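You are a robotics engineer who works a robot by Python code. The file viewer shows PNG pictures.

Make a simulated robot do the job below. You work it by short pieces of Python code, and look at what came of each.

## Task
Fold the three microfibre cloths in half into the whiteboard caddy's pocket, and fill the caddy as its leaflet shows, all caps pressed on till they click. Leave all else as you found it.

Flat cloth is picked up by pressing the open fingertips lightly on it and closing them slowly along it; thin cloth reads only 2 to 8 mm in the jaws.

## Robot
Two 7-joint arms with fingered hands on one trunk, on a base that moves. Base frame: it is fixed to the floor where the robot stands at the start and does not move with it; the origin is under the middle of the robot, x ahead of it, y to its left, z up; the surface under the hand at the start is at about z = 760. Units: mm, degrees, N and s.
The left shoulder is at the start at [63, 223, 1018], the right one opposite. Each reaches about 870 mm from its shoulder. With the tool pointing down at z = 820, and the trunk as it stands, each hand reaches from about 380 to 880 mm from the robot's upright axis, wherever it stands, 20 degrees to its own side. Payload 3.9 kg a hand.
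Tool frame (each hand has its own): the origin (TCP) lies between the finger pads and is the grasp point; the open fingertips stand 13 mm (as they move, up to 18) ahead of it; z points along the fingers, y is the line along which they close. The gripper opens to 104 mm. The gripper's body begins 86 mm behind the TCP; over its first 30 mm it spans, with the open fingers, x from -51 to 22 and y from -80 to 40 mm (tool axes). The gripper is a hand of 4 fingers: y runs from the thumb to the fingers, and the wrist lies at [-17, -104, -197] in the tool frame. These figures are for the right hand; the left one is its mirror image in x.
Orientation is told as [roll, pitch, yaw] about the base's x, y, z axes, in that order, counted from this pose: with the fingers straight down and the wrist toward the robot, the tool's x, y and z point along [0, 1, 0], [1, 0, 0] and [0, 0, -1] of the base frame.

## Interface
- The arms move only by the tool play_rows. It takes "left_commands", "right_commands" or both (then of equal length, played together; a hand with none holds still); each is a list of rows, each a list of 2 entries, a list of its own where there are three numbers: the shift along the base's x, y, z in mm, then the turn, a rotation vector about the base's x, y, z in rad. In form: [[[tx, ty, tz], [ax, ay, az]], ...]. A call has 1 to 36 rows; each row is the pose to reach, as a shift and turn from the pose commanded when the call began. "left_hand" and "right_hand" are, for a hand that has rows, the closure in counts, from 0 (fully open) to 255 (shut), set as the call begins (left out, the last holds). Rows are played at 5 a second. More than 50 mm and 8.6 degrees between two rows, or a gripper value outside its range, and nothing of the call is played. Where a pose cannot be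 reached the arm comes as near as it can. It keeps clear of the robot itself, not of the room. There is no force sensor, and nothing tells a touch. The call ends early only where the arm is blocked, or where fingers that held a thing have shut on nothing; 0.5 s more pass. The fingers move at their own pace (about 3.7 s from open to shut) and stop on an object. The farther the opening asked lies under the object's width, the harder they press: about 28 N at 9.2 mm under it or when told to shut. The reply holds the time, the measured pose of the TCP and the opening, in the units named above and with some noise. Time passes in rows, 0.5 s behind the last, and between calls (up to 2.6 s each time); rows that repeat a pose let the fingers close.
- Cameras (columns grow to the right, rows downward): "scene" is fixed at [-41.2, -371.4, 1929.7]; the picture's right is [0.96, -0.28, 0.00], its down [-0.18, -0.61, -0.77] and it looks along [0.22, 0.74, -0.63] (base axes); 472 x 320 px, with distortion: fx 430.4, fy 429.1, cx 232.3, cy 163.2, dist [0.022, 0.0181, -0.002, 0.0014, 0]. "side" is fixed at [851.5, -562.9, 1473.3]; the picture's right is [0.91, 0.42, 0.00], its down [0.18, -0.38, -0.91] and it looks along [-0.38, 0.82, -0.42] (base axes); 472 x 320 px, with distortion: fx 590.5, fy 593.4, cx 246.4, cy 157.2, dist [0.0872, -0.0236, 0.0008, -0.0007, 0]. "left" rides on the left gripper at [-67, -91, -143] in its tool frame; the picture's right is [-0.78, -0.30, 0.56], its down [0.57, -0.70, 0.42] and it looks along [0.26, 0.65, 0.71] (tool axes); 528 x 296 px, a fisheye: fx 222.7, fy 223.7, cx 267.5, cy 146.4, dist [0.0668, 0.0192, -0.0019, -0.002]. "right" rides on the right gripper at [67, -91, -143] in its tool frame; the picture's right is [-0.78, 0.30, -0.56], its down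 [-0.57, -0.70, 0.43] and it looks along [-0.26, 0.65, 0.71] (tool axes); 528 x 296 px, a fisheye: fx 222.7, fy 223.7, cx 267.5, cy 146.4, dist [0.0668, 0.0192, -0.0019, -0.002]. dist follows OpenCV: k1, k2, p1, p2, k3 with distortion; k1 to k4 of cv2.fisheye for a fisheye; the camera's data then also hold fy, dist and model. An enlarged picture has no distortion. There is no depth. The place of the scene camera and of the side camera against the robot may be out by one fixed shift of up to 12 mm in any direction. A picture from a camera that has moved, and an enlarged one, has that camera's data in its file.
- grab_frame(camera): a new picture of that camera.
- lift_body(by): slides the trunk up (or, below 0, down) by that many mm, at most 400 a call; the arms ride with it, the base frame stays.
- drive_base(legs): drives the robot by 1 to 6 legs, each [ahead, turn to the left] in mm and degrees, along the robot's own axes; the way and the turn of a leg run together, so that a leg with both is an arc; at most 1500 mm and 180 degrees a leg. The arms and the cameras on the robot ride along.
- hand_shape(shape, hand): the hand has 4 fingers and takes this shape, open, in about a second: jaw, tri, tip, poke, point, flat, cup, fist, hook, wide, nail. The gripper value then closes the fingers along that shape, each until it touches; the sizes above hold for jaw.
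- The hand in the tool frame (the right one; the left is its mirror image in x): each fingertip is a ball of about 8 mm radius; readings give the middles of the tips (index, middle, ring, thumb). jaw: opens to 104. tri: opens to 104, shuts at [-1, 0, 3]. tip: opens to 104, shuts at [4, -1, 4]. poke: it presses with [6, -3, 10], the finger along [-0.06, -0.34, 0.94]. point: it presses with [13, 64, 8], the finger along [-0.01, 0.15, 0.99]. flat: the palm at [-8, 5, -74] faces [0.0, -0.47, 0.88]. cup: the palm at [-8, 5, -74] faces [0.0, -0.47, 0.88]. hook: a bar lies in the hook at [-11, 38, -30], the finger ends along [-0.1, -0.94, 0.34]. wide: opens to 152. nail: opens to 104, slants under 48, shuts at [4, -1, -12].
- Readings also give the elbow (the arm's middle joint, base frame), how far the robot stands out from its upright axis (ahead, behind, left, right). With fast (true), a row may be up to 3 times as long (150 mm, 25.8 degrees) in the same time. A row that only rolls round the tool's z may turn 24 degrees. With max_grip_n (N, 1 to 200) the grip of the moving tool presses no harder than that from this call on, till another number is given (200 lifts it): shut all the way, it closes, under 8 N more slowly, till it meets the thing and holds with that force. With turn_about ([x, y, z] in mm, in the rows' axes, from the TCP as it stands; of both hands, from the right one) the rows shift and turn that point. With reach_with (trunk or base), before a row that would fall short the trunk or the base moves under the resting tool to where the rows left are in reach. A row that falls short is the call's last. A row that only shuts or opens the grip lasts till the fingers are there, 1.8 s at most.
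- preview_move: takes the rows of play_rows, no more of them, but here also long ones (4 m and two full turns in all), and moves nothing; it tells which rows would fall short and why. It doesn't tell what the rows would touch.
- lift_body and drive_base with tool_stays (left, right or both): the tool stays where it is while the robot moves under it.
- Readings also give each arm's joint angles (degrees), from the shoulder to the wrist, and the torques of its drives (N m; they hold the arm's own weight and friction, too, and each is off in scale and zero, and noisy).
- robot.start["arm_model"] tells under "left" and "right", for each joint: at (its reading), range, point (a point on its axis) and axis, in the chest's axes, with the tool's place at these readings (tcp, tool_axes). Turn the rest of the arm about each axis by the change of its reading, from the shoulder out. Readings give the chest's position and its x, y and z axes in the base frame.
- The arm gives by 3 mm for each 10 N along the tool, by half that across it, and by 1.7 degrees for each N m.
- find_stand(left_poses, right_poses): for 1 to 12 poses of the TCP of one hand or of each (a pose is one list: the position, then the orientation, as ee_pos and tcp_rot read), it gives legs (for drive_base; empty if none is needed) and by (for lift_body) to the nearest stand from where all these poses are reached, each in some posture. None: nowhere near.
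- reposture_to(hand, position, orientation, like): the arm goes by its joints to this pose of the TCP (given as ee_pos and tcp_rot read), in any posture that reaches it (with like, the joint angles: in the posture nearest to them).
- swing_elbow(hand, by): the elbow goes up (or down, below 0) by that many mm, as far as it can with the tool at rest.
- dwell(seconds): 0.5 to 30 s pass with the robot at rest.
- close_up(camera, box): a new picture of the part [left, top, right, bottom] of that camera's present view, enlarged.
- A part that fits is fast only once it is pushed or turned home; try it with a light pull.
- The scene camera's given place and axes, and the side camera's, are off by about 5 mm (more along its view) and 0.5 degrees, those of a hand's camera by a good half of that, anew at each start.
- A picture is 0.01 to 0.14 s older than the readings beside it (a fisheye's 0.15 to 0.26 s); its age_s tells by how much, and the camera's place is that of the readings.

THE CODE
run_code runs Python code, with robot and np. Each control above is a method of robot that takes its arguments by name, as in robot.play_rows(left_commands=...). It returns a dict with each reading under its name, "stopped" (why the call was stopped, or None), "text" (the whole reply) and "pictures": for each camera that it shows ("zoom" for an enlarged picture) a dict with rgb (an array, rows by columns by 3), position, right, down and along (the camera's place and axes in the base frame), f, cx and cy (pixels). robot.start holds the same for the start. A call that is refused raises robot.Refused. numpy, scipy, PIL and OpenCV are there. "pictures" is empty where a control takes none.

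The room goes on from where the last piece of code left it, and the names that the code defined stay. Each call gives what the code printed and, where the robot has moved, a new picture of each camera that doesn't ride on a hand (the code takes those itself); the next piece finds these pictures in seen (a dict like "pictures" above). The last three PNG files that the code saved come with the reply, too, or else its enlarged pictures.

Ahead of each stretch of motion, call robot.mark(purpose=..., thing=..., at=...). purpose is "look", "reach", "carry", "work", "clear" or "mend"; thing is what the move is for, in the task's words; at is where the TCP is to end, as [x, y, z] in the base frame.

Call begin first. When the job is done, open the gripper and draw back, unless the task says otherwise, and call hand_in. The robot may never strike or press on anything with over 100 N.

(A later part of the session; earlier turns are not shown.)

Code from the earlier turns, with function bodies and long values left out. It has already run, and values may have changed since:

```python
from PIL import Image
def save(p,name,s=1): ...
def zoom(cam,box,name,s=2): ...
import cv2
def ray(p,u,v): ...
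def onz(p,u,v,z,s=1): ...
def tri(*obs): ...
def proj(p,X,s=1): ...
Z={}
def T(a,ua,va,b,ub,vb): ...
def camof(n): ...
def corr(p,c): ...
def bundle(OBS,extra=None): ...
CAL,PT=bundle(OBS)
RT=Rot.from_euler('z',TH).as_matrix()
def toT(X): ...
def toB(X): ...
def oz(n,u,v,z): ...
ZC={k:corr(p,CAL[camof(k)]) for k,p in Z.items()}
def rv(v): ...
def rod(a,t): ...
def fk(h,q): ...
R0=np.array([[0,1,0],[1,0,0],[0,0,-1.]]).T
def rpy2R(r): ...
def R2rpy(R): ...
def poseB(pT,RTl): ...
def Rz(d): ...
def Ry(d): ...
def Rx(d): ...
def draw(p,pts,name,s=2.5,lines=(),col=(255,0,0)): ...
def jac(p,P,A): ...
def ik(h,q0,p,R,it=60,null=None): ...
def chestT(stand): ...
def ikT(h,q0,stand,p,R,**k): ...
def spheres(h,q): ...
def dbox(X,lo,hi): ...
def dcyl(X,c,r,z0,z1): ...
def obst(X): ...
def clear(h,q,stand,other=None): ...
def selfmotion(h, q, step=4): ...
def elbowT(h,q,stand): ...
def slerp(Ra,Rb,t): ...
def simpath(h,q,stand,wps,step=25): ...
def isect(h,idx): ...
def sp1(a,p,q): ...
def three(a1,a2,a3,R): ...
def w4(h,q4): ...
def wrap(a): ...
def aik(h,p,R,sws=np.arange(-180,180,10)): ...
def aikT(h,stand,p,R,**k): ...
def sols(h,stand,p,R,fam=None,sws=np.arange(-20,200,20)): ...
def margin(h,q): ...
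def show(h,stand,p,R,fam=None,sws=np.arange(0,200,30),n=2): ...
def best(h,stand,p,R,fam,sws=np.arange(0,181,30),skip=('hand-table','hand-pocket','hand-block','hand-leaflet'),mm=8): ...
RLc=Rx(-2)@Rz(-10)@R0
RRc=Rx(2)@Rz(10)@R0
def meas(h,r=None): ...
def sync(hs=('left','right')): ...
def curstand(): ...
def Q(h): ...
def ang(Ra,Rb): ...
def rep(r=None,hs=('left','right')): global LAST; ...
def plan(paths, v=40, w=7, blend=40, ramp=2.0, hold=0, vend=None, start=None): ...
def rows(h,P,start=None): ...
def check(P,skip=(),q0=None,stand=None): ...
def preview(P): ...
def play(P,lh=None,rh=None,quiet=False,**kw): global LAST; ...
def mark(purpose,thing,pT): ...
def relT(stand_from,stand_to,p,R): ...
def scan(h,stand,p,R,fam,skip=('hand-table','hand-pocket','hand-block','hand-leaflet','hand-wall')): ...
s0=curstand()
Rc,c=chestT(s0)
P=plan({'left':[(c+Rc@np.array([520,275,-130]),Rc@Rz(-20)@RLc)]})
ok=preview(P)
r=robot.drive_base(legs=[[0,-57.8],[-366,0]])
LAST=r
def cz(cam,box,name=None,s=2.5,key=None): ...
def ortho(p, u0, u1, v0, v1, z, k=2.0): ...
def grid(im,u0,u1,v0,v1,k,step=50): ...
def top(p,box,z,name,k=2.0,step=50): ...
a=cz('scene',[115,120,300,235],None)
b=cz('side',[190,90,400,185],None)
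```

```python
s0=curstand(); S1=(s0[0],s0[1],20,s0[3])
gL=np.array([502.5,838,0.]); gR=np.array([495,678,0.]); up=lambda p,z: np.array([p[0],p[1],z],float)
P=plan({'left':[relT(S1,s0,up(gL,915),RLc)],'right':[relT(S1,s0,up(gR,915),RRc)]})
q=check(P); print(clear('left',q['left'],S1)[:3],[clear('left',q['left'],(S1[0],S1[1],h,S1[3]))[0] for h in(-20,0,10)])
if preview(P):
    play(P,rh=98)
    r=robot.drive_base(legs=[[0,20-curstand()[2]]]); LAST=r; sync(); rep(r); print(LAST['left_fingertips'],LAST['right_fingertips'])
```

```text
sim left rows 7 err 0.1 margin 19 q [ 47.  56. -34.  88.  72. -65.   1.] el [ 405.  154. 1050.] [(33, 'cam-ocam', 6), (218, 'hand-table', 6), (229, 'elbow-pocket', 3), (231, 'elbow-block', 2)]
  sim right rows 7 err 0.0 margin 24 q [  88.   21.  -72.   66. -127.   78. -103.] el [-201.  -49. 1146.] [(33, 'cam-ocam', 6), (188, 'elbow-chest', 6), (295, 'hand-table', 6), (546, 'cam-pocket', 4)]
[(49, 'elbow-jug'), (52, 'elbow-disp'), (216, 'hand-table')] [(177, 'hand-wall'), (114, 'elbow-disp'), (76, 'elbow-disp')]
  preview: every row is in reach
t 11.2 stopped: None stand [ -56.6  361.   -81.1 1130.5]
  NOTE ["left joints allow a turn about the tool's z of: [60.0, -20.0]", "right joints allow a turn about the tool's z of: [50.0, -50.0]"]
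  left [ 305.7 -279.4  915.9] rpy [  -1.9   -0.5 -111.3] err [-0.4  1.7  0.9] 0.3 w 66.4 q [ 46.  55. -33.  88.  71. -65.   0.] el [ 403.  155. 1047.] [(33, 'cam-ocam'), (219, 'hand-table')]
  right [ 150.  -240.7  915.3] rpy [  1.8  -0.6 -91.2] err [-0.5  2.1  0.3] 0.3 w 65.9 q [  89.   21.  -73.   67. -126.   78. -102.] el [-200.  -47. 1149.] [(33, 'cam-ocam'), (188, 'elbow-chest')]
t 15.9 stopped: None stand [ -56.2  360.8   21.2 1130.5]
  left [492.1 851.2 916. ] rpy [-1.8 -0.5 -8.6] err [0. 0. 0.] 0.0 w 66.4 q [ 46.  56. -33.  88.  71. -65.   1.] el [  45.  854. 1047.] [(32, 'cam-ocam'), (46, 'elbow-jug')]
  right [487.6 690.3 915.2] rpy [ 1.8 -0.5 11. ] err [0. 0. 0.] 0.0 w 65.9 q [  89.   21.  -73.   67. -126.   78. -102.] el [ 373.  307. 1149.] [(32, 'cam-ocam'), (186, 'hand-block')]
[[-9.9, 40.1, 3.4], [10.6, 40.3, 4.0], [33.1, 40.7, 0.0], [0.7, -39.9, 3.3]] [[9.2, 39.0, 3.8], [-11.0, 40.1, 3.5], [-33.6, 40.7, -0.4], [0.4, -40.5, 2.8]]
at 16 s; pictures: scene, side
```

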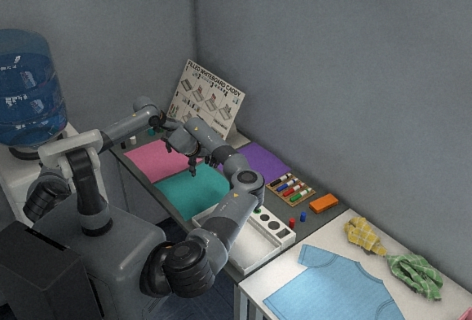

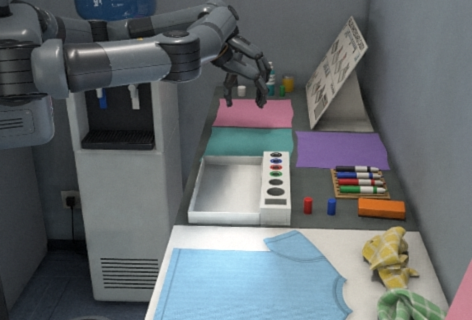

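```python
def tips(h,r=None):
    r=r or LAST; R=rpy2R(r[h+'_tcp_rot']); return np.array([np.array(r[h+'_ee_pos'])+R@np.array(t) for t in r[h+'_fingertips']])
def circ(p,X,rad,name,s=2.5):
    im=np.array(Image.fromarray(p['rgb']).resize((int(p['rgb'].shape[1]*s),int(p['rgb'].shape[0]*s)),Image.LANCZOS))
    for x in X:
        u,v=proj(p,x,s)[0]; r=rad*p['f']*s/((x-p['position'])@p['along']); cv2.circle(im,(int(u*8),int(v*8)),int(r*8),(255,60,60),1,cv2.LINE_AA,3)
    Image.fromarray(im).save(name)
def boxat(cam,XT,w,h=None):
    p=corr(robot.start['pictures'][cam],CAL[cam]) if cam in('scene','side') else robot.grab_frame(camera=cam)['pictures'][cam]
    u,v=proj(p,toB(XT))[0]; H,W=p['rgb'].shape[:2]; h=h or w*H/W
    u=np.clip(u,w/2,W-w/2); v=np.clip(v,h/2,H-h/2); return [float(u-w/2),float(v-h/2),float(u+w/2),float(v+h/2)]
TP=np.r_[tips('left'),tips('right')]
a=cz('side',boxat('side',[495,760,930],80)); circ(a,TP,8,'a.png')
b=cz('scene',boxat('scene',[495,760,930],80)); circ(b,TP,8,'b.png')
l=robot.grab_frame(camera='left')['pictures']['left']; rr=robot.grab_frame(camera='right')['pictures']['right']
Image.fromarray(np.vstack([l['rgb'],rr['rgb']])).resize((1056,1184),Image.LANCZOS).save('c.png')
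```

```text
at 16 s; pictures: a.png, b.png, c.png
```

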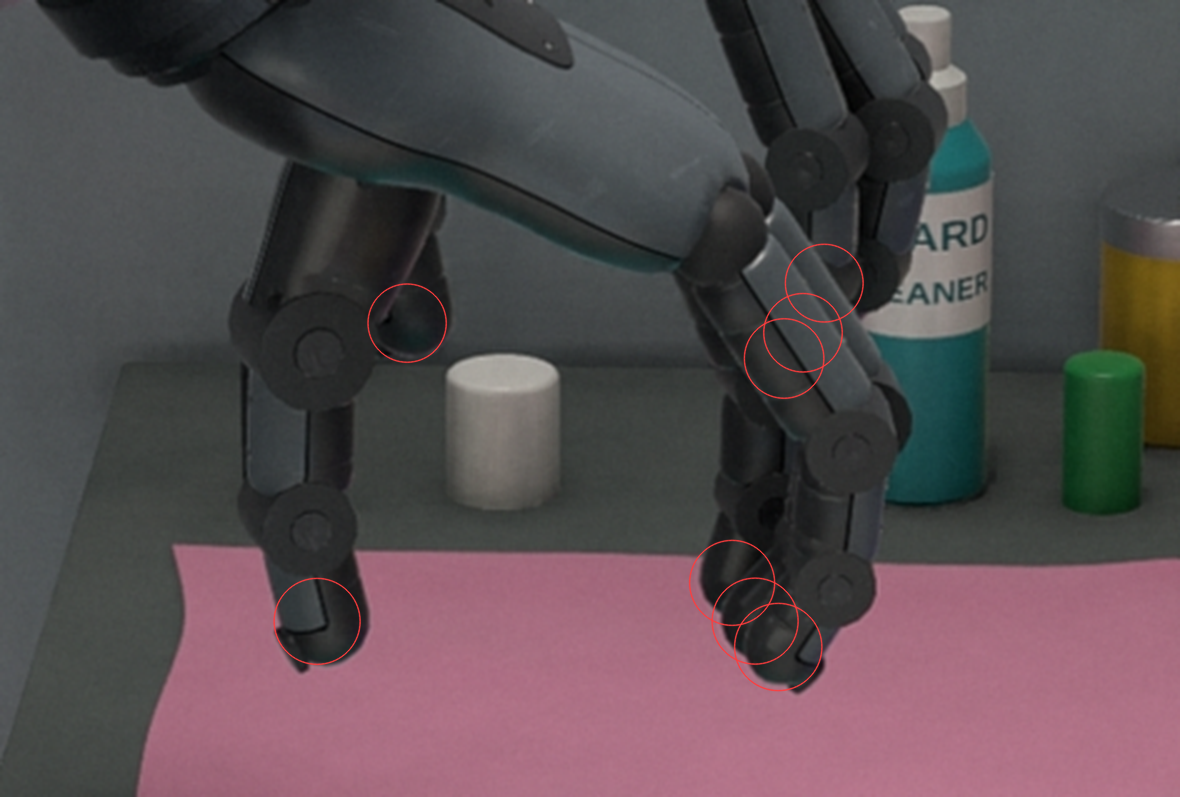

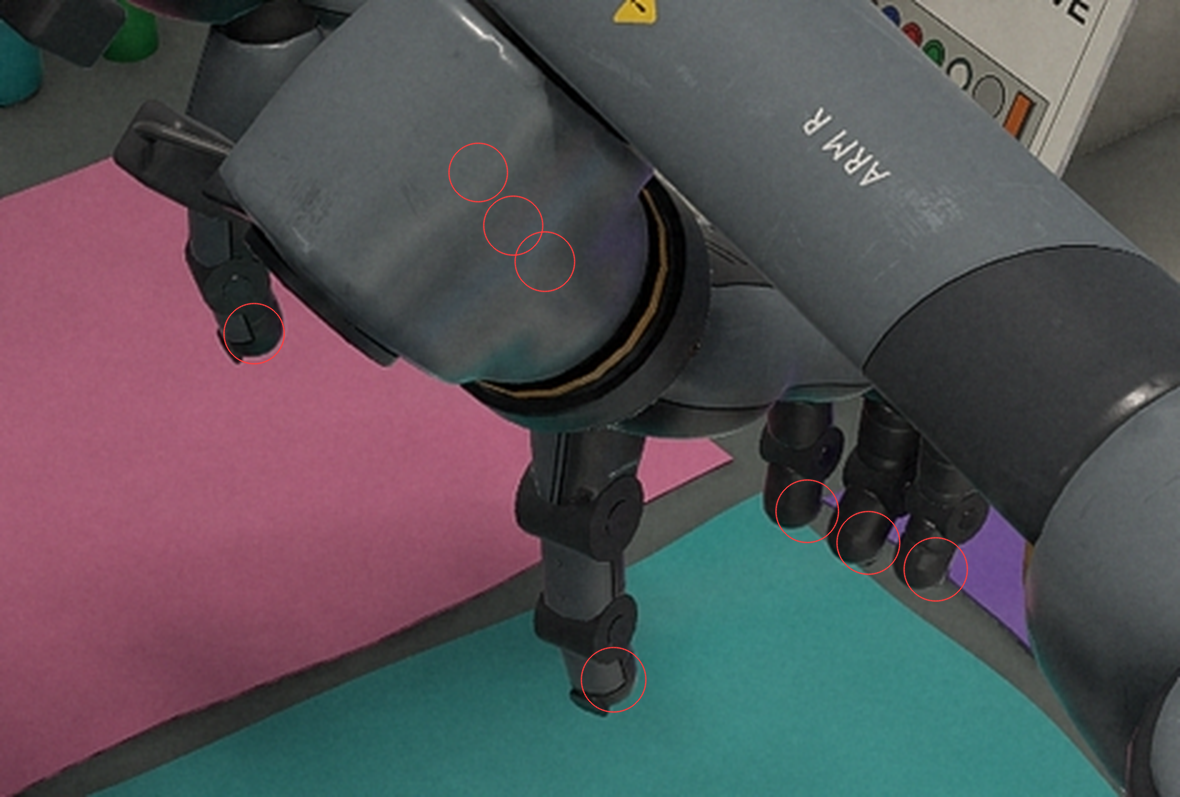

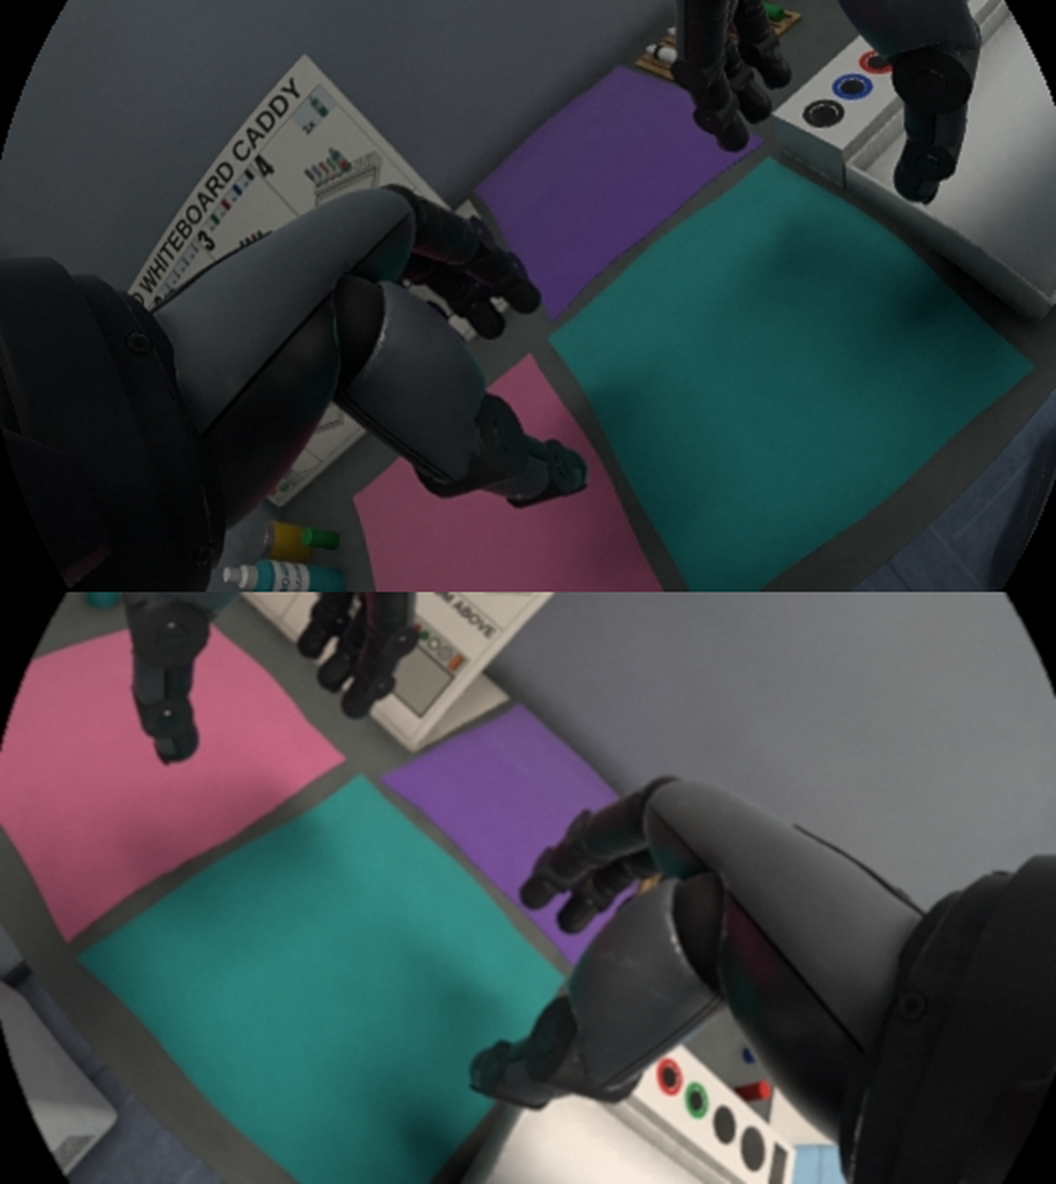

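```python
mark('reach','teal microfibre cloth',up(gL,769))
tq0={h:np.array(LAST[h+'_joint torques']) for h in('left','right')}
P=plan({'left':[(up(gL,840),RLc),(up(gL,785),RLc),(up(gL,769),RLc,5)],'right':[(up(gR,840),RRc),(up(gR,785),RRc),(up(gR,769),RRc,5)]},hold=1)
check(P)
if preview(P): play(P)
for h in('left','right'): print(LAST[h+'_fingertips'],toT(tips(h))[:,2],tq0[h],LAST[h+'_joint torques'])
def handpics(name='c.png'):
    l=robot.grab_frame(camera='left')['pictures']['left']; rr=robot.grab_frame(camera='right')['pictures']['right']
    Image.fromarray(np.vstack([l['rgb'],rr['rgb']])).resize((1056,1184),Image.LANCZOS).save(name); return l,rr
a=cz('right',boxat('right',up(gL,765),130,130),'a.png',1.6); b=cz('left',boxat('left',up(gR,765),130,130),'b.png',1.6)
```

```text
sim left rows 10 err 0.0 margin 51 q [ 41.  46. -40.  76.  65. -51.  -6.] el [ 56. 824. 994.] [(33, 'cam-ocam', 0), (47, 'elbow-disp', 0), (48, 'elbow-jug', 0), (70, 'hand-table', 8)]
  sim right rows 10 err 0.0 margin 29 q [  78.   15.  -81.   59. -135.   67.  -97.] el [ 361.  314. 1080.] [(33, 'cam-ocam', 0), (52, 'hand-pocket', 8), (53, 'hand-block', 8), (70, 'hand-table', 8)]
  preview: every row is in reach
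t 18.4 stopped: None stand [ -57.4  360.5   21.1 1130.7]
  NOTE ["left joints allow a turn about the tool's z of: [40.0, -20.0]", "right joints allow a turn about the tool's z of: [40.0, -50.0]"]
  left [502.3 837.4 770.5] rpy [-1.9 -0.3 -9.9] err [-0.2 -0.6  1.5] 0.1 w 62.4 q [ 40.  45. -39.  76.  65. -52.  -6.] el [ 56. 823. 993.] [(31, 'cam-ocam'), (64, 'elbow-disp')]
  right [495.1 678.1 772.8] rpy [ 1.7 -0.6 10.2] err [0.1 0.1 3.8] 0.4 w 65.9 q [  79.   14.  -82.   59. -134.   66.  -96.] el [ 361.  316. 1085.] [(31, 'cam-ocam'), (55, 'hand-pocket')]
[[-9.5, 38.3, 3.9], [10.5, 38.8, 4.6], [34.0, 36.2, 0.0], [0.1, -37.7, 2.6]] [767.1 765.8 769.6 767.7] [18.8  7.9  8.9  3.2 -0.7  0.7 -0. ] [17.58, 6.92, 7.47, 4.51, -0.61, 0.6, 0.02]
[[9.2, 39.0, 3.8], [-11.0, 40.1, 3.5], [-33.6, 40.7, -0.4], [0.4, -40.5, 2.8]] [769.7 769.4 772.6 769.6] [21.1  6.7  5.7 -1.3  0.3 -0.3 -0.2] [16.76, 2.64, 3.57, -0.67, 0.44, -0.01, -0.11]
at 18 s; pictures: scene, side, a.png, b.png
```

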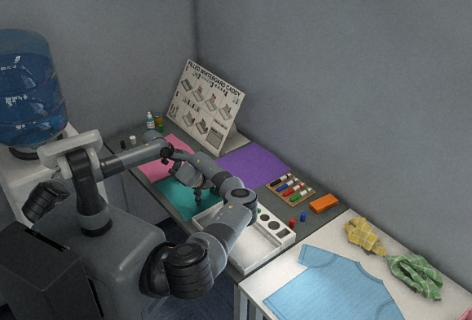

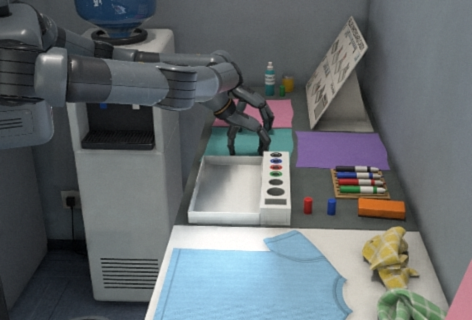

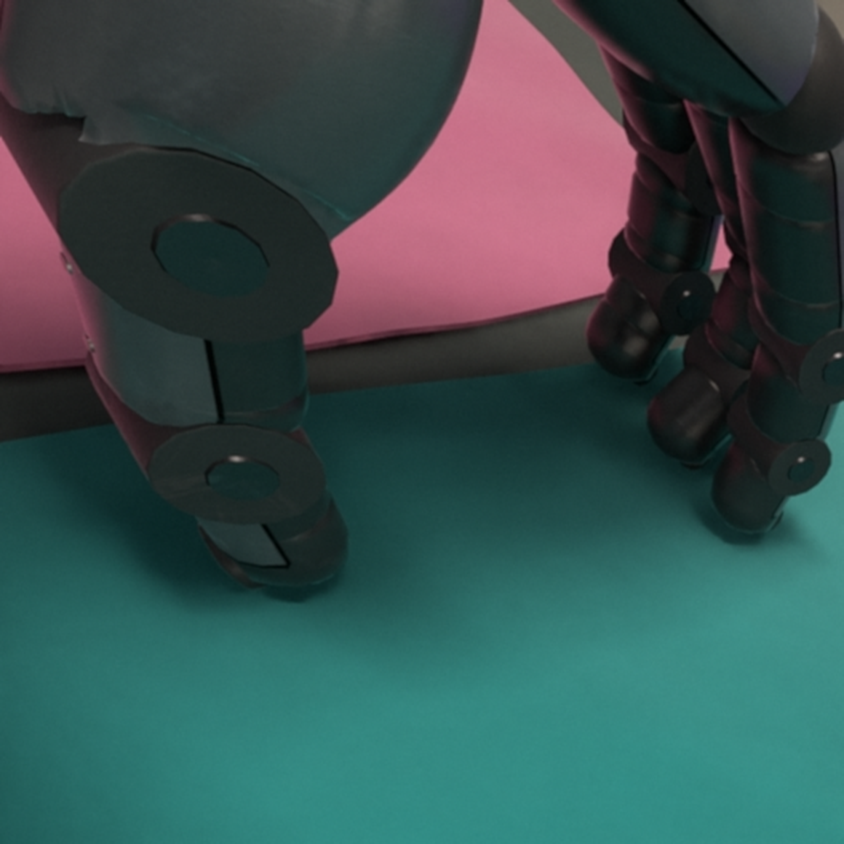

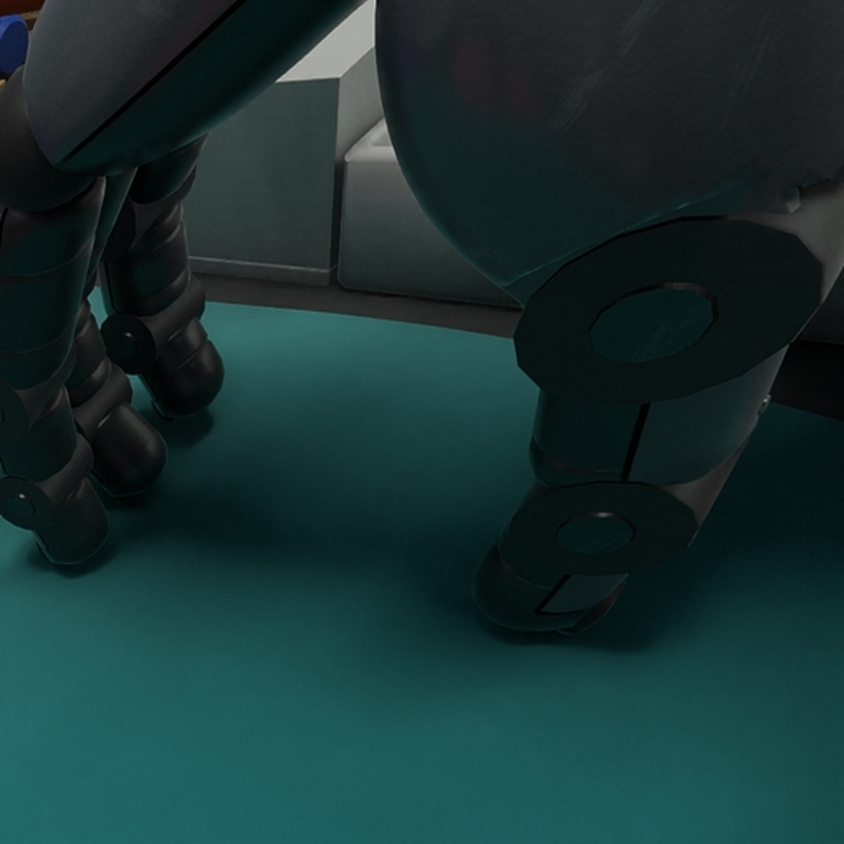

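```python
mark('work','teal microfibre cloth',up(gL,768))
P={'left':[(up(gL,767.7),RLc)]*3,'right':[(up(gR,769.7),RRc)]*3}
play(P,lh=255,rh=255)
for h in('left','right'): print(LAST[h+'_fingertips'],toT(tips(h))[:,2],LAST[h+'_joint torques'])
a=cz('right',boxat('right',up(gL,765),170,170),'a.png',1.6); b=cz('left',boxat('left',up(gR,765),170,170),'b.png',1.6)
c=cz('side',boxat('side',[495,760,780],120),'c.png')
```

```text
t 20.0 stopped: stopped in row 3 (left hand): the held thing left the tool; the commanded pose is now the measured one stand [ -57.   360.5   21.1 1130.6]
  NOTE ["left joints allow a turn about the tool's z of: [40.0, -20.0]", "right joints allow a turn about the tool's z of: [40.0, -50.0]", 'stopped in row 3 (left hand): the held thing left the tool; the commanded pose is now the measured one']
  left [503.8 836.6 770.9] rpy [-1.9 -0.4 -9.9] err [ 1.3 -1.4  3.2] 0.1 w 0.0 q [ 40.  45. -39.  76.  65. -52.  -6.] el [ 56. 823. 993.] [(32, 'cam-ocam'), (65, 'elbow-disp')]
  right [494.7 677.8 773.2] rpy [ 1.8 -0.7 10.4] err [-0.3 -0.2  3.5] 0.6 w 43.5 q [  79.   15.  -82.   59. -134.   66.  -96.] el [ 361.  315. 1085.] [(32, 'cam-ocam'), (56, 'hand-pocket')]
Traceback (most recent call last):
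  File "code32", line 3, in <module>
    play(P,lh=255,rh=255)
    ~~~~^^^^^^^^^^^^^^^^^
  File "code23", line 73, in play
    if r['stopped']: sync(tuple(P)); raise RuntimeError('stopped: '+str(r['stopped']))
                                     ^^^^^^^^^^^^^^^^^^^^^^^^^^^^^^^^^^^^^^^^^^^^^^^^^
RuntimeError: stopped: stopped in row 3 (left hand): the held thing left the tool; the commanded pose is now the measured one
at 20 s; pictures: scene, side
```

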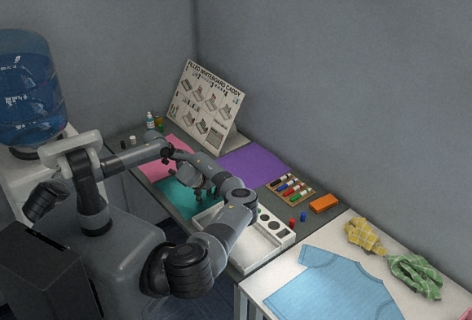

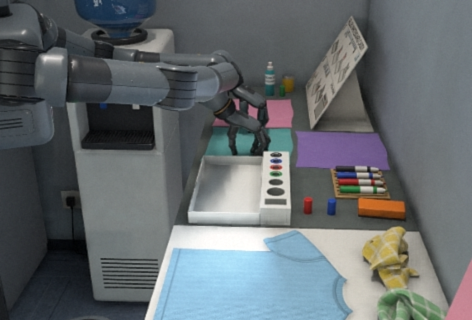

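```python
for h in('left','right'): print(LAST[h+'_fingertips'],toT(tips(h))[:,2],LAST[h+'_joint torques'])
a=cz('right',boxat('right',up(gL,765),170,170),'a.png',1.8); b=cz('left',boxat('left',up(gR,765),170,170),'b.png',1.8)
c=cz('side',boxat('side',[495,760,780],110),'c.png')
```

```text
[[-6.5, 7.8, 4.6], [11.3, 10.0, 5.1], [29.4, 7.9, 0.8], [-0.1, -6.8, 3.2]] [766.6 765.5 769.2 767.7] [16.99, 6.66, 6.84, 3.56, -0.6, 0.18, -0.06]
[[8.4, 17.5, 4.4], [-11.0, 38.9, 4.3], [-30.3, 17.7, 0.0], [0.1, -34.5, 2.5]] [769.3 769.  772.5 770.3] [19.57, 4.66, 5.03, -1.22, 0.08, -0.04, -0.13]
at 23 s; pictures: a.png, b.png, c.png
```

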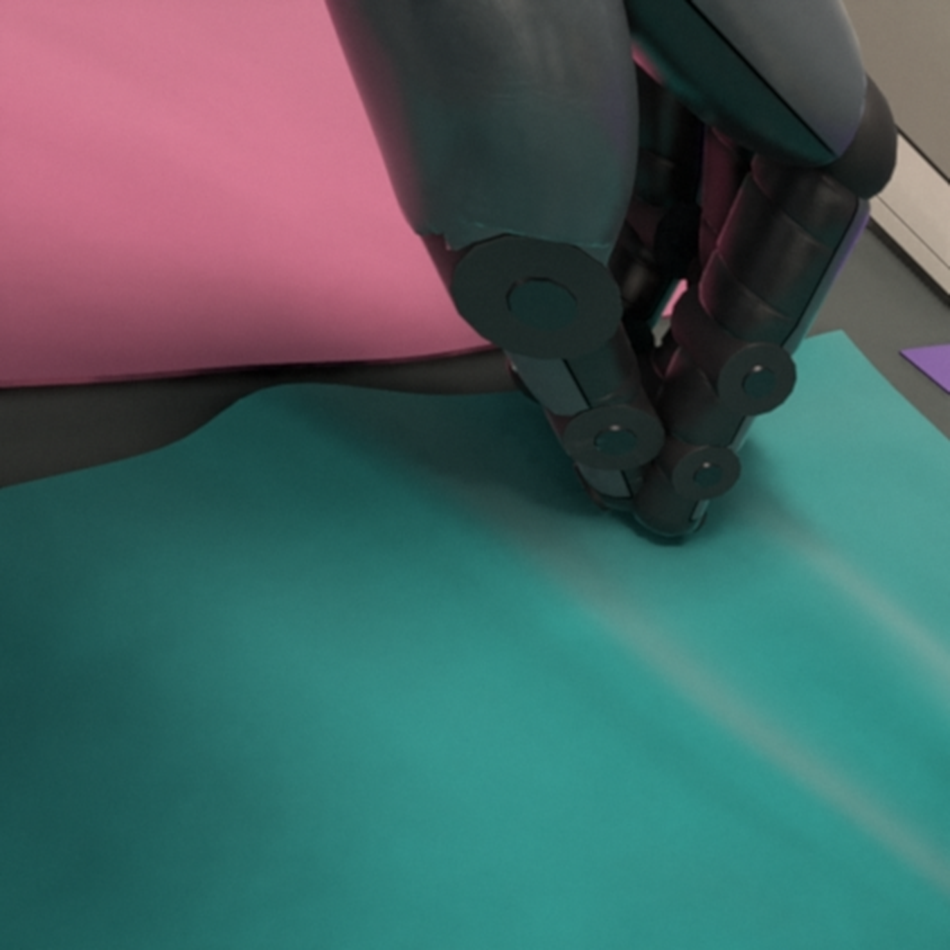

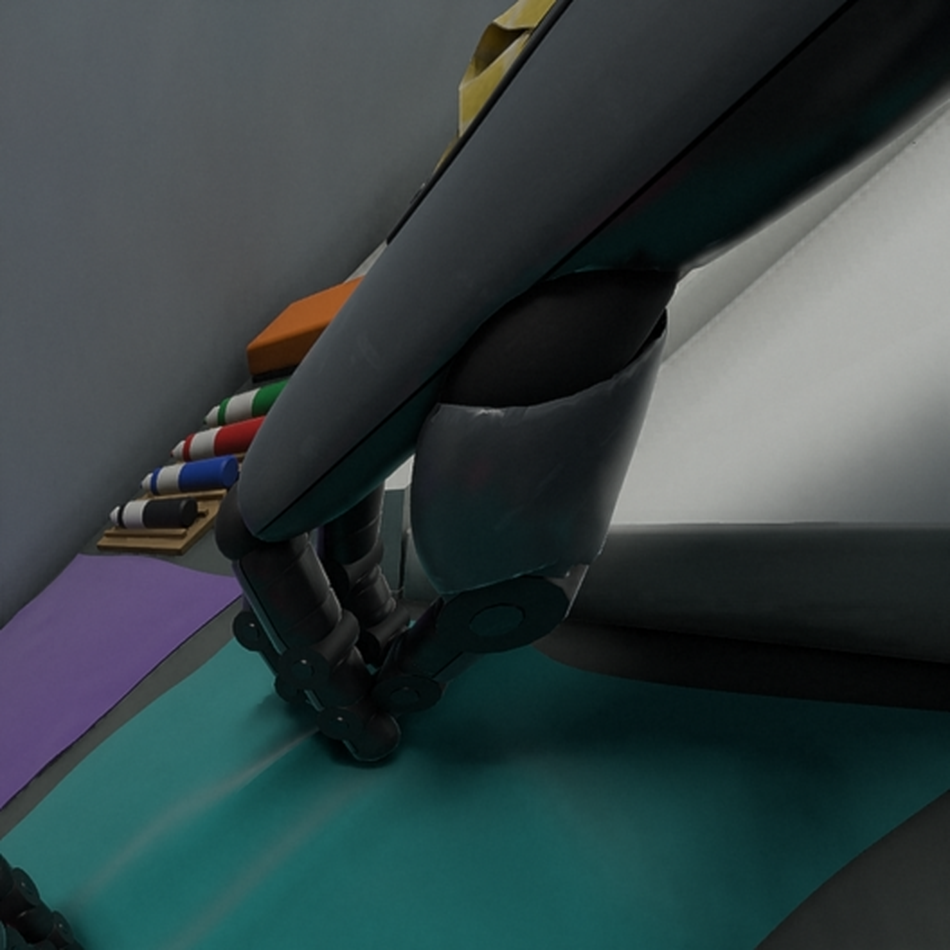

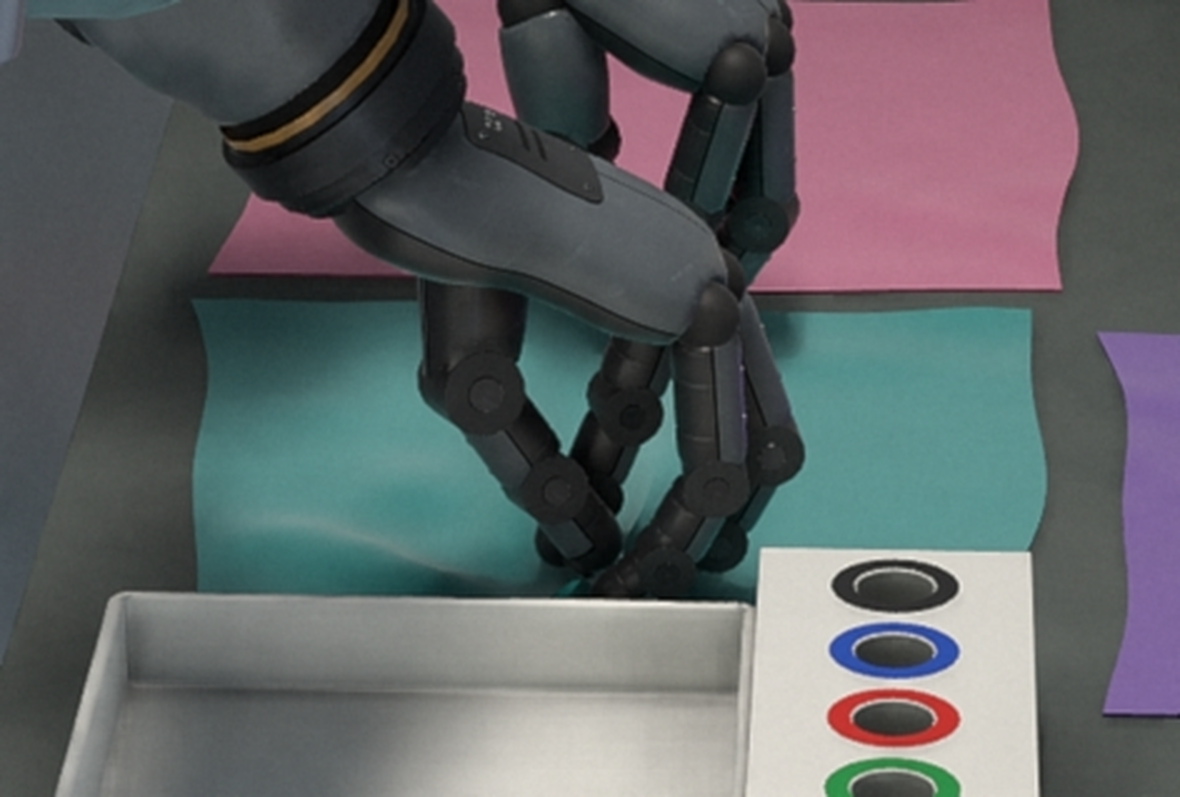

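```python
a=cz('scene',[140,150,250,225],None); top(a,(340,660,600,920),759,'a.png',3)
b=cz('side',[195,115,305,170],None); top(b,(340,660,600,920),759,'b.png',3)
handpics();
```

```text
at 26 s; pictures: a.png, b.png, c.png
```

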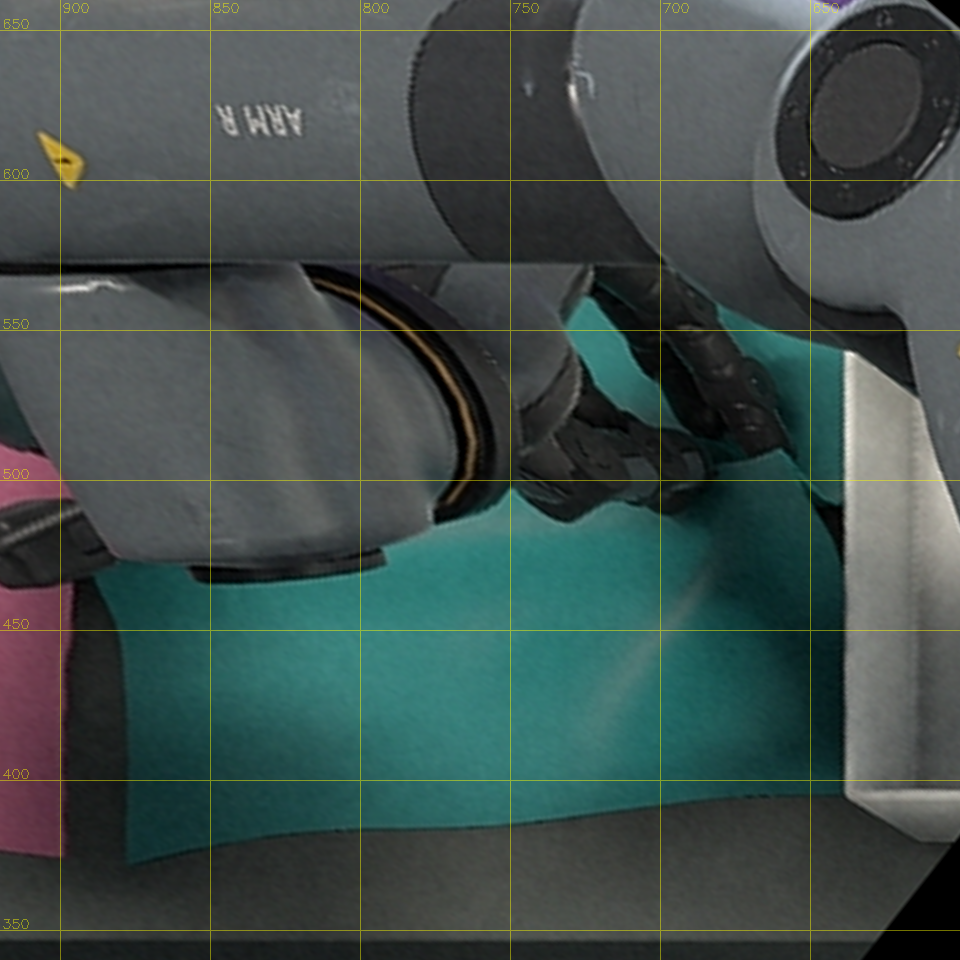

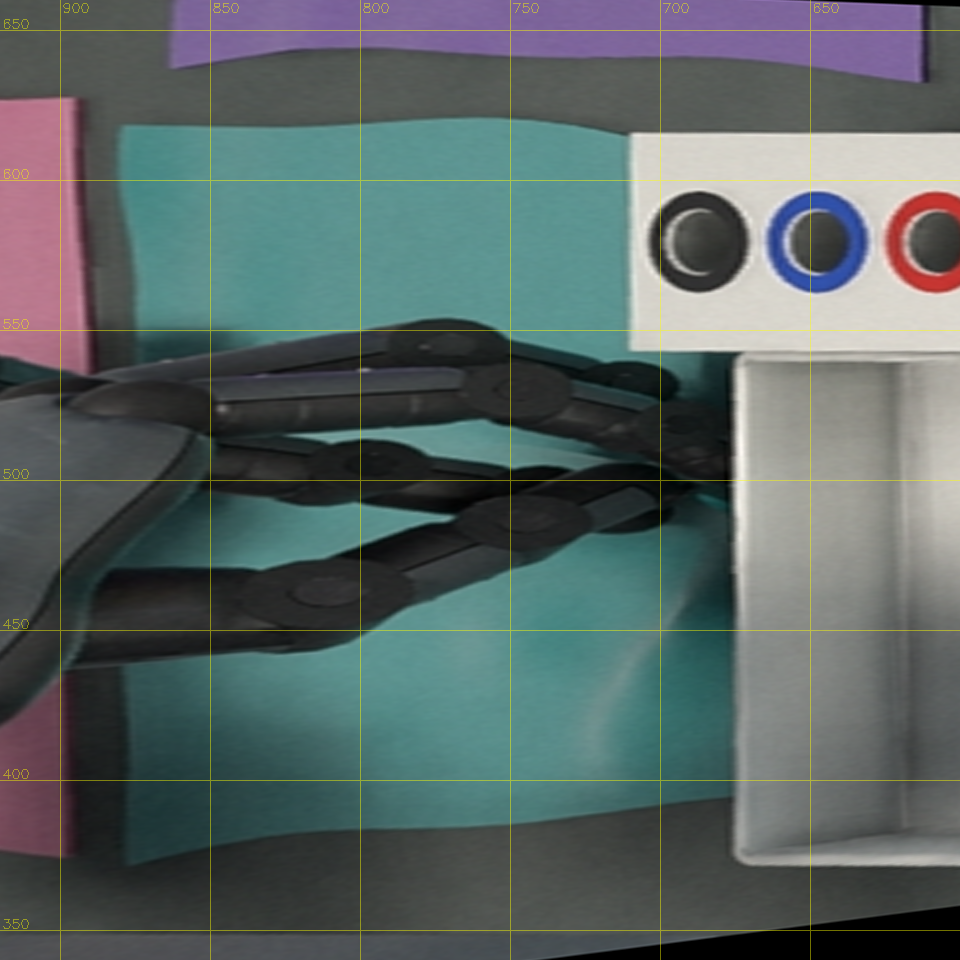

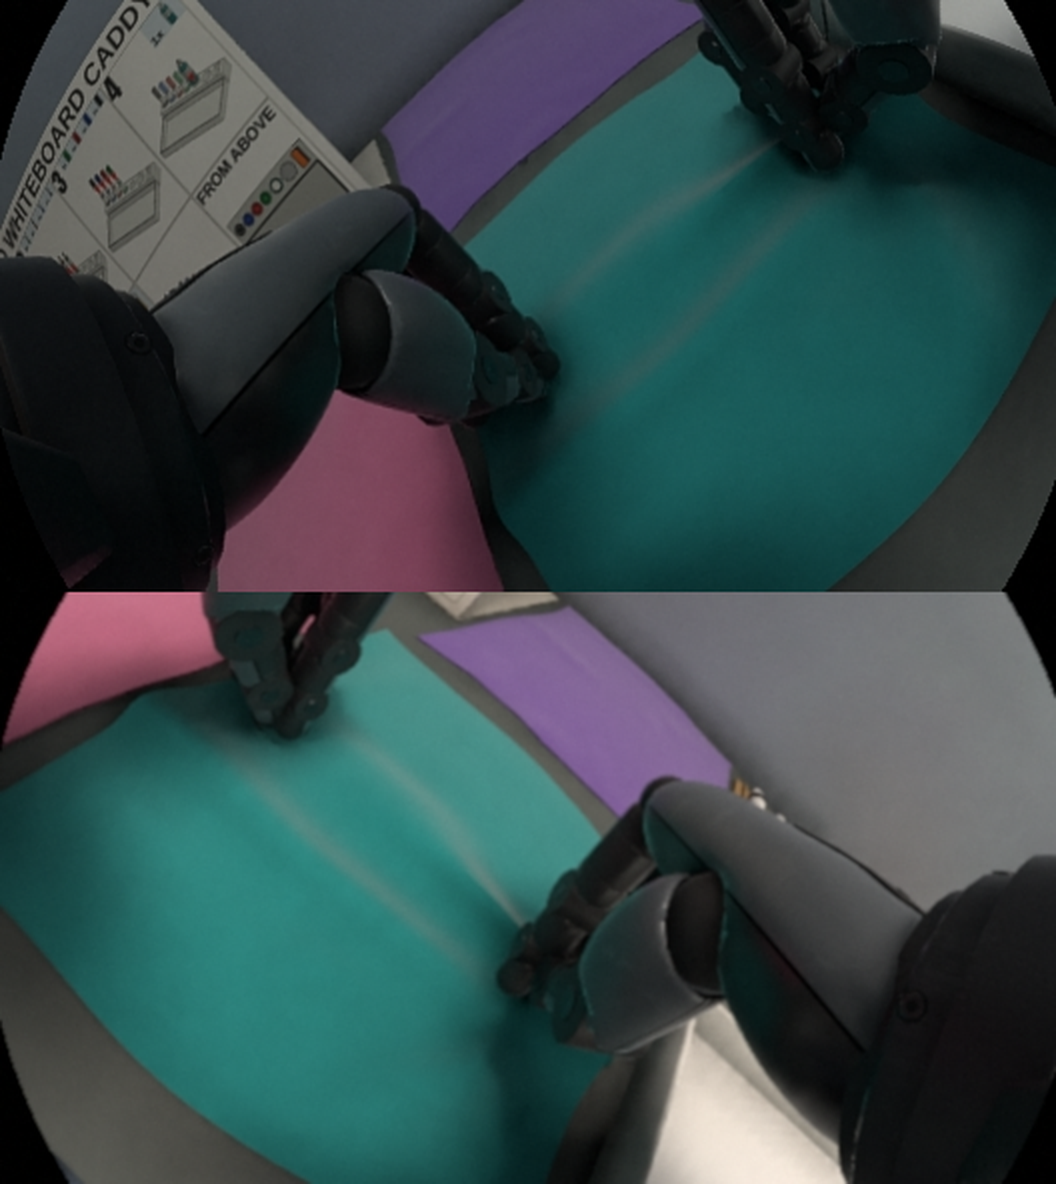

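```python
r=robot.dwell(seconds=0.5); rep(r)
for h in('left','right'): print(LAST[h+'_fingertips'],toT(tips(h))[:,2],LAST[h+'_joint torques'])
a=cz('right',boxat('right',up(gL,768),70,70),'a.png',1.8); b=cz('left',boxat('left',up(gR,768),80,80),'b.png',1.8)
c=cz('scene',boxat('scene',[495,660,780],60),'c.png')
```

```text
t 28.4 stopped: None stand [ -57.   361.    21.1 1130.7]
  left [503.2 836.8 770. ] rpy [-1.9 -0.3 -9.9] err [-0.6  0.2 -0.9] 0.1 w 0.0 q [ 40.  45. -39.  76.  64. -52.  -6.] el [ 56. 823. 993.] [(32, 'cam-ocam'), (64, 'elbow-disp')]
  right [495.3 678.  772.5] rpy [ 1.8 -0.7 10.3] err [ 0.5  0.2 -0.7] 0.1 w 7.8 q [  79.   15.  -82.   59. -134.   66.  -96.] el [ 361.  315. 1085.] [(32, 'cam-ocam'), (55, 'hand-pocket')]
[[-7.7, 4.0, 5.0], [11.1, 3.4, 4.5], [28.7, 0.1, 0.6], [1.9, -0.2, 2.0]] [765.3 765.2 768.4 767.9] [18.21, 7.0, 7.75, 4.06, -0.77, 0.8, -0.04]
[[6.2, -4.1, 0.7], [-11.4, 19.3, 0.7], [-30.4, 4.3, 0.8], [-4.0, 2.5, -3.1]] [771.9 771.7 770.8 775.5] [19.64, 4.82, 4.42, -0.31, 0.39, 0.06, -0.23]
at 29 s; pictures: scene, side, a.png, b.png, c.png
```

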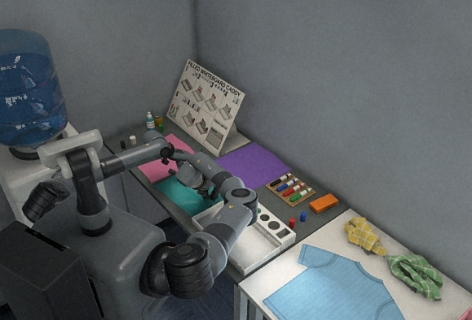

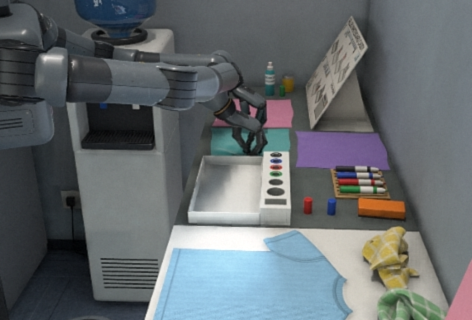

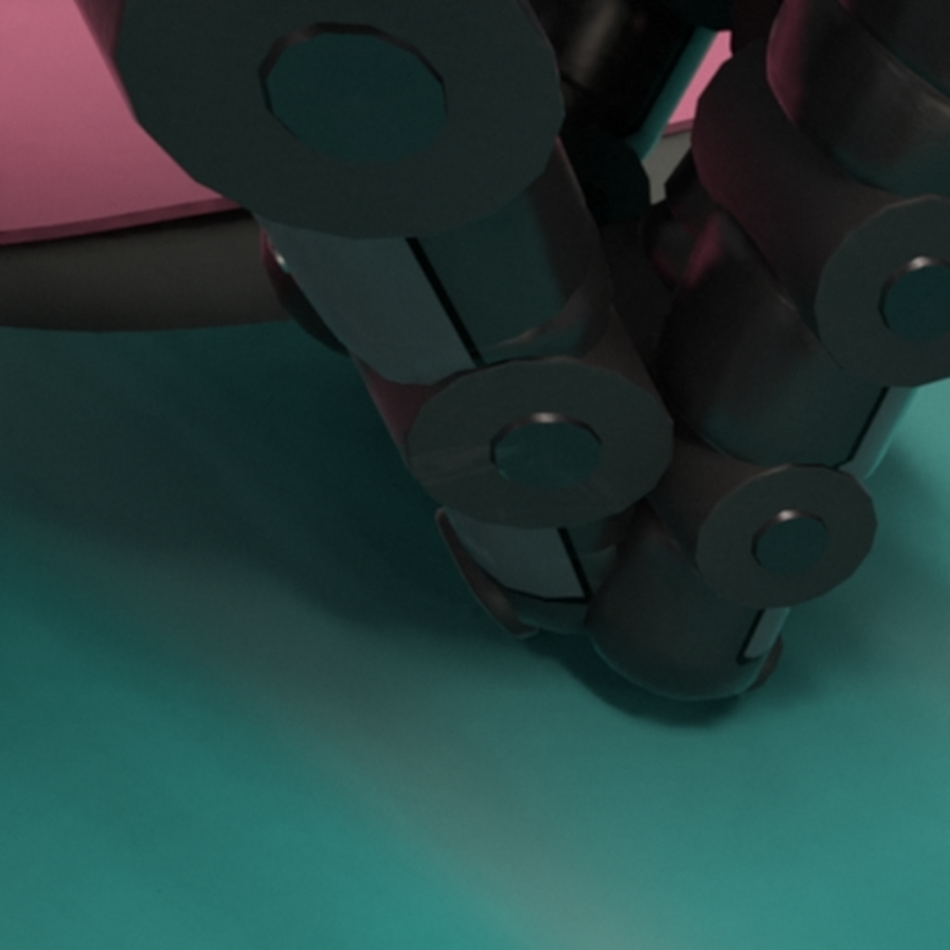

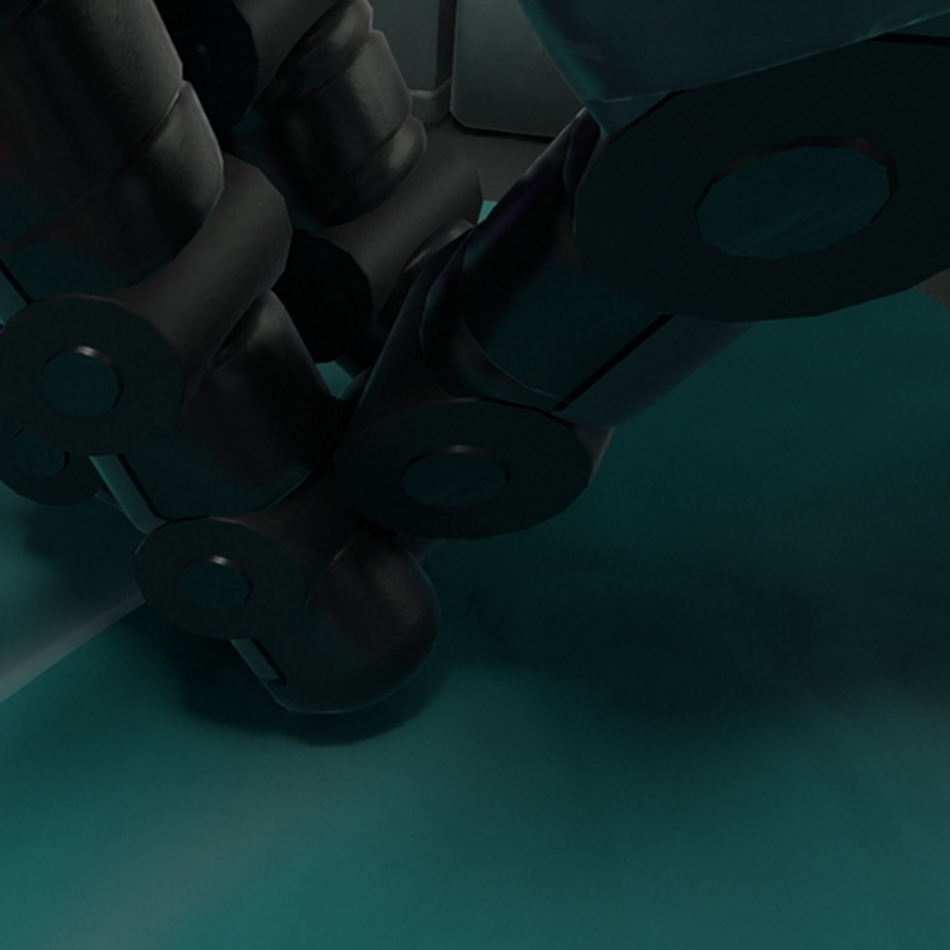

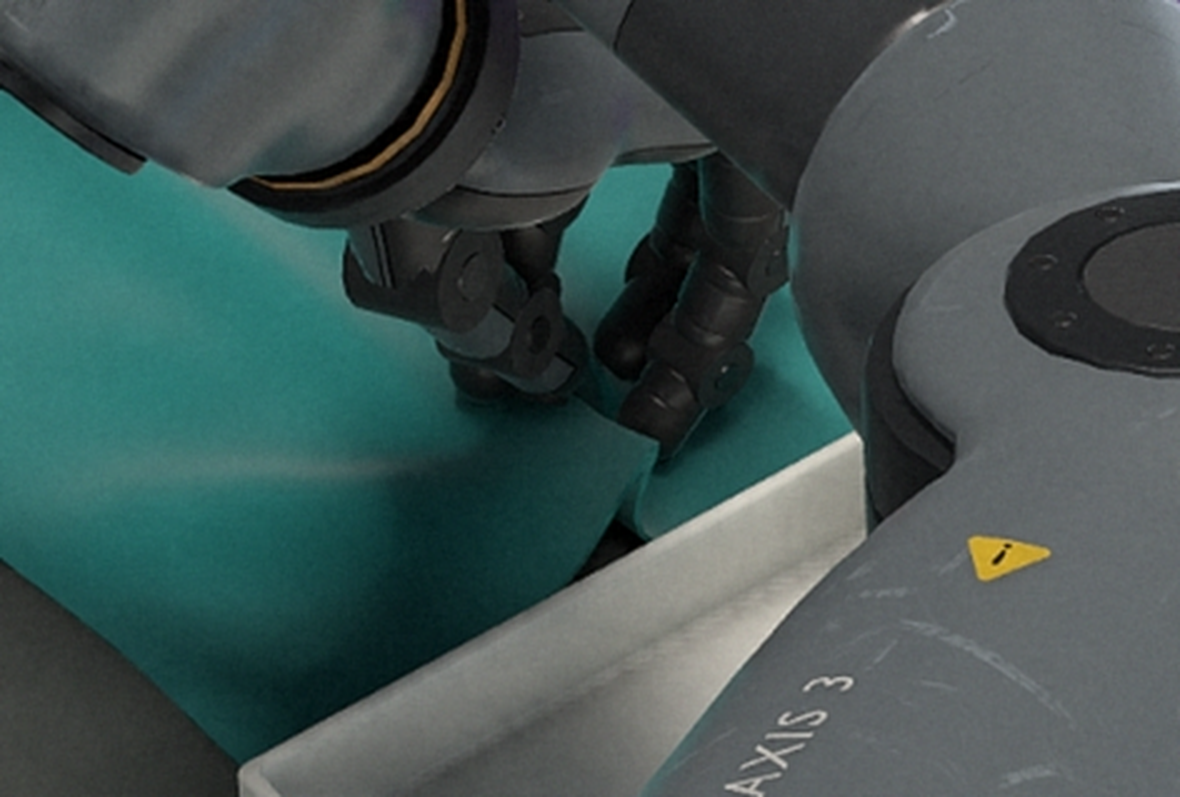

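```python
mark('mend','teal microfibre cloth',up(gL,800))
RL2=Rz(-10)@Ry(-1.0)@Rx(-0.7)@R0
print(R2rpy(RL2),[(RL2@np.array(t))[2].round(2) for t in[[-9.9,40.1,3.7],[10.6,40.3,4.3],[33.1,40.7,0.0],[0.7,-39.9,4.0]]])
P=plan({'left':[([503,837,800],RL2)],'right':[([495,678,802],RRc)]},v=8,hold=3)
play(P,lh=45)
for h in('left','right'): print(LAST[h+'_fingertips'],toT(tips(h))[:,2])
handpics('a.png'); c=cz('side',boxat('side',[495,760,780],110),'c.png'); c=cz('scene',boxat('scene',[495,720,780],110),'b.png')
```

```text
[ -0.7  -1.  -10. ] [np.float64(-2.88), np.float64(-3.73), np.float64(0.31), np.float64(-4.7)]
t 31.1 stopped: stopped in row 8 (right hand): the held thing left the tool; the commanded pose is now the measured one stand [ -56.7  361.2   21.1 1130.7]
  NOTE ["left joints allow a turn about the tool's z of: [50.0, -20.0]", "right joints allow a turn about the tool's z of: [50.0, -50.0]", 'stopped in row 8 (right hand): the held thing left the tool; the commanded pose is now the measured one']
  left [503.  837.4 798.6] rpy [-0.9 -1.  -9.8] err [ 0.   0.4 -1.4] 0.3 w 86.1 q [ 40.  47. -38.  81.  64. -54.  -4.] el [  51.  830. 1000.] [(30, 'cam-ocam'), (57, 'elbow-disp')]
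  right [495.4 678.9 800.7] rpy [ 2.1 -0.3  9.8] err [ 0.4  0.9 -1.3] 0.2 w 0.0 q [  81.   17.  -80.   62. -132.   69.  -97.] el [ 366.  311. 1099.] [(30, 'cam-ocam'), (78, 'hand-block')]
Traceback (most recent call last):
  File "code36", line 5, in <module>
    play(P,lh=45)
    ~~~~^^^^^^^^^
  File "code23", line 73, in play
    if r['stopped']: sync(tuple(P)); raise RuntimeError('stopped: '+str(r['stopped']))
                                     ^^^^^^^^^^^^^^^^^^^^^^^^^^^^^^^^^^^^^^^^^^^^^^^^^
RuntimeError: stopped: stopped in row 8 (right hand): the held thing left the tool; the commanded pose is now the measured one
at 31 s; pictures: scene, side
```

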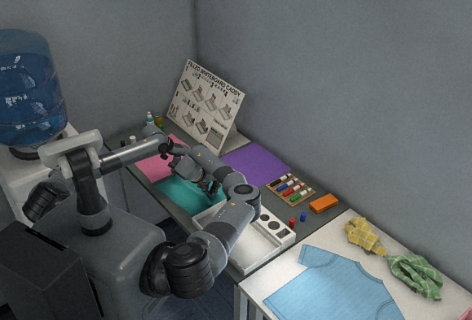

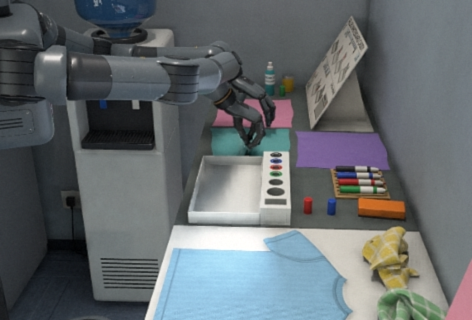

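```python
for h in('left','right'): print(LAST[h+'_fingertips'],toT(tips(h))[:,2])
b=cz('left',boxat('left',up(gR,775),130,130),'a.png',1.8); c=cz('side',boxat('side',[495,760,780],110),'c.png'); c=cz('scene',boxat('scene',[495,720,780],100),'b.png')
```

```text
[[-10.9, 51.1, 3.9], [10.6, 50.4, 4.1], [33.8, 49.8, 1.4], [0.1, -51.8, 3.5]] [795.8 795.2 797.5 794.2]
[[7.0, 0.5, 2.7], [-10.6, 14.4, 4.5], [-30.1, 4.3, 0.2], [-4.3, 0.2, -0.6]] [798.3 795.9 799.4 801.1]
at 31 s; pictures: a.png, c.png, b.png
```

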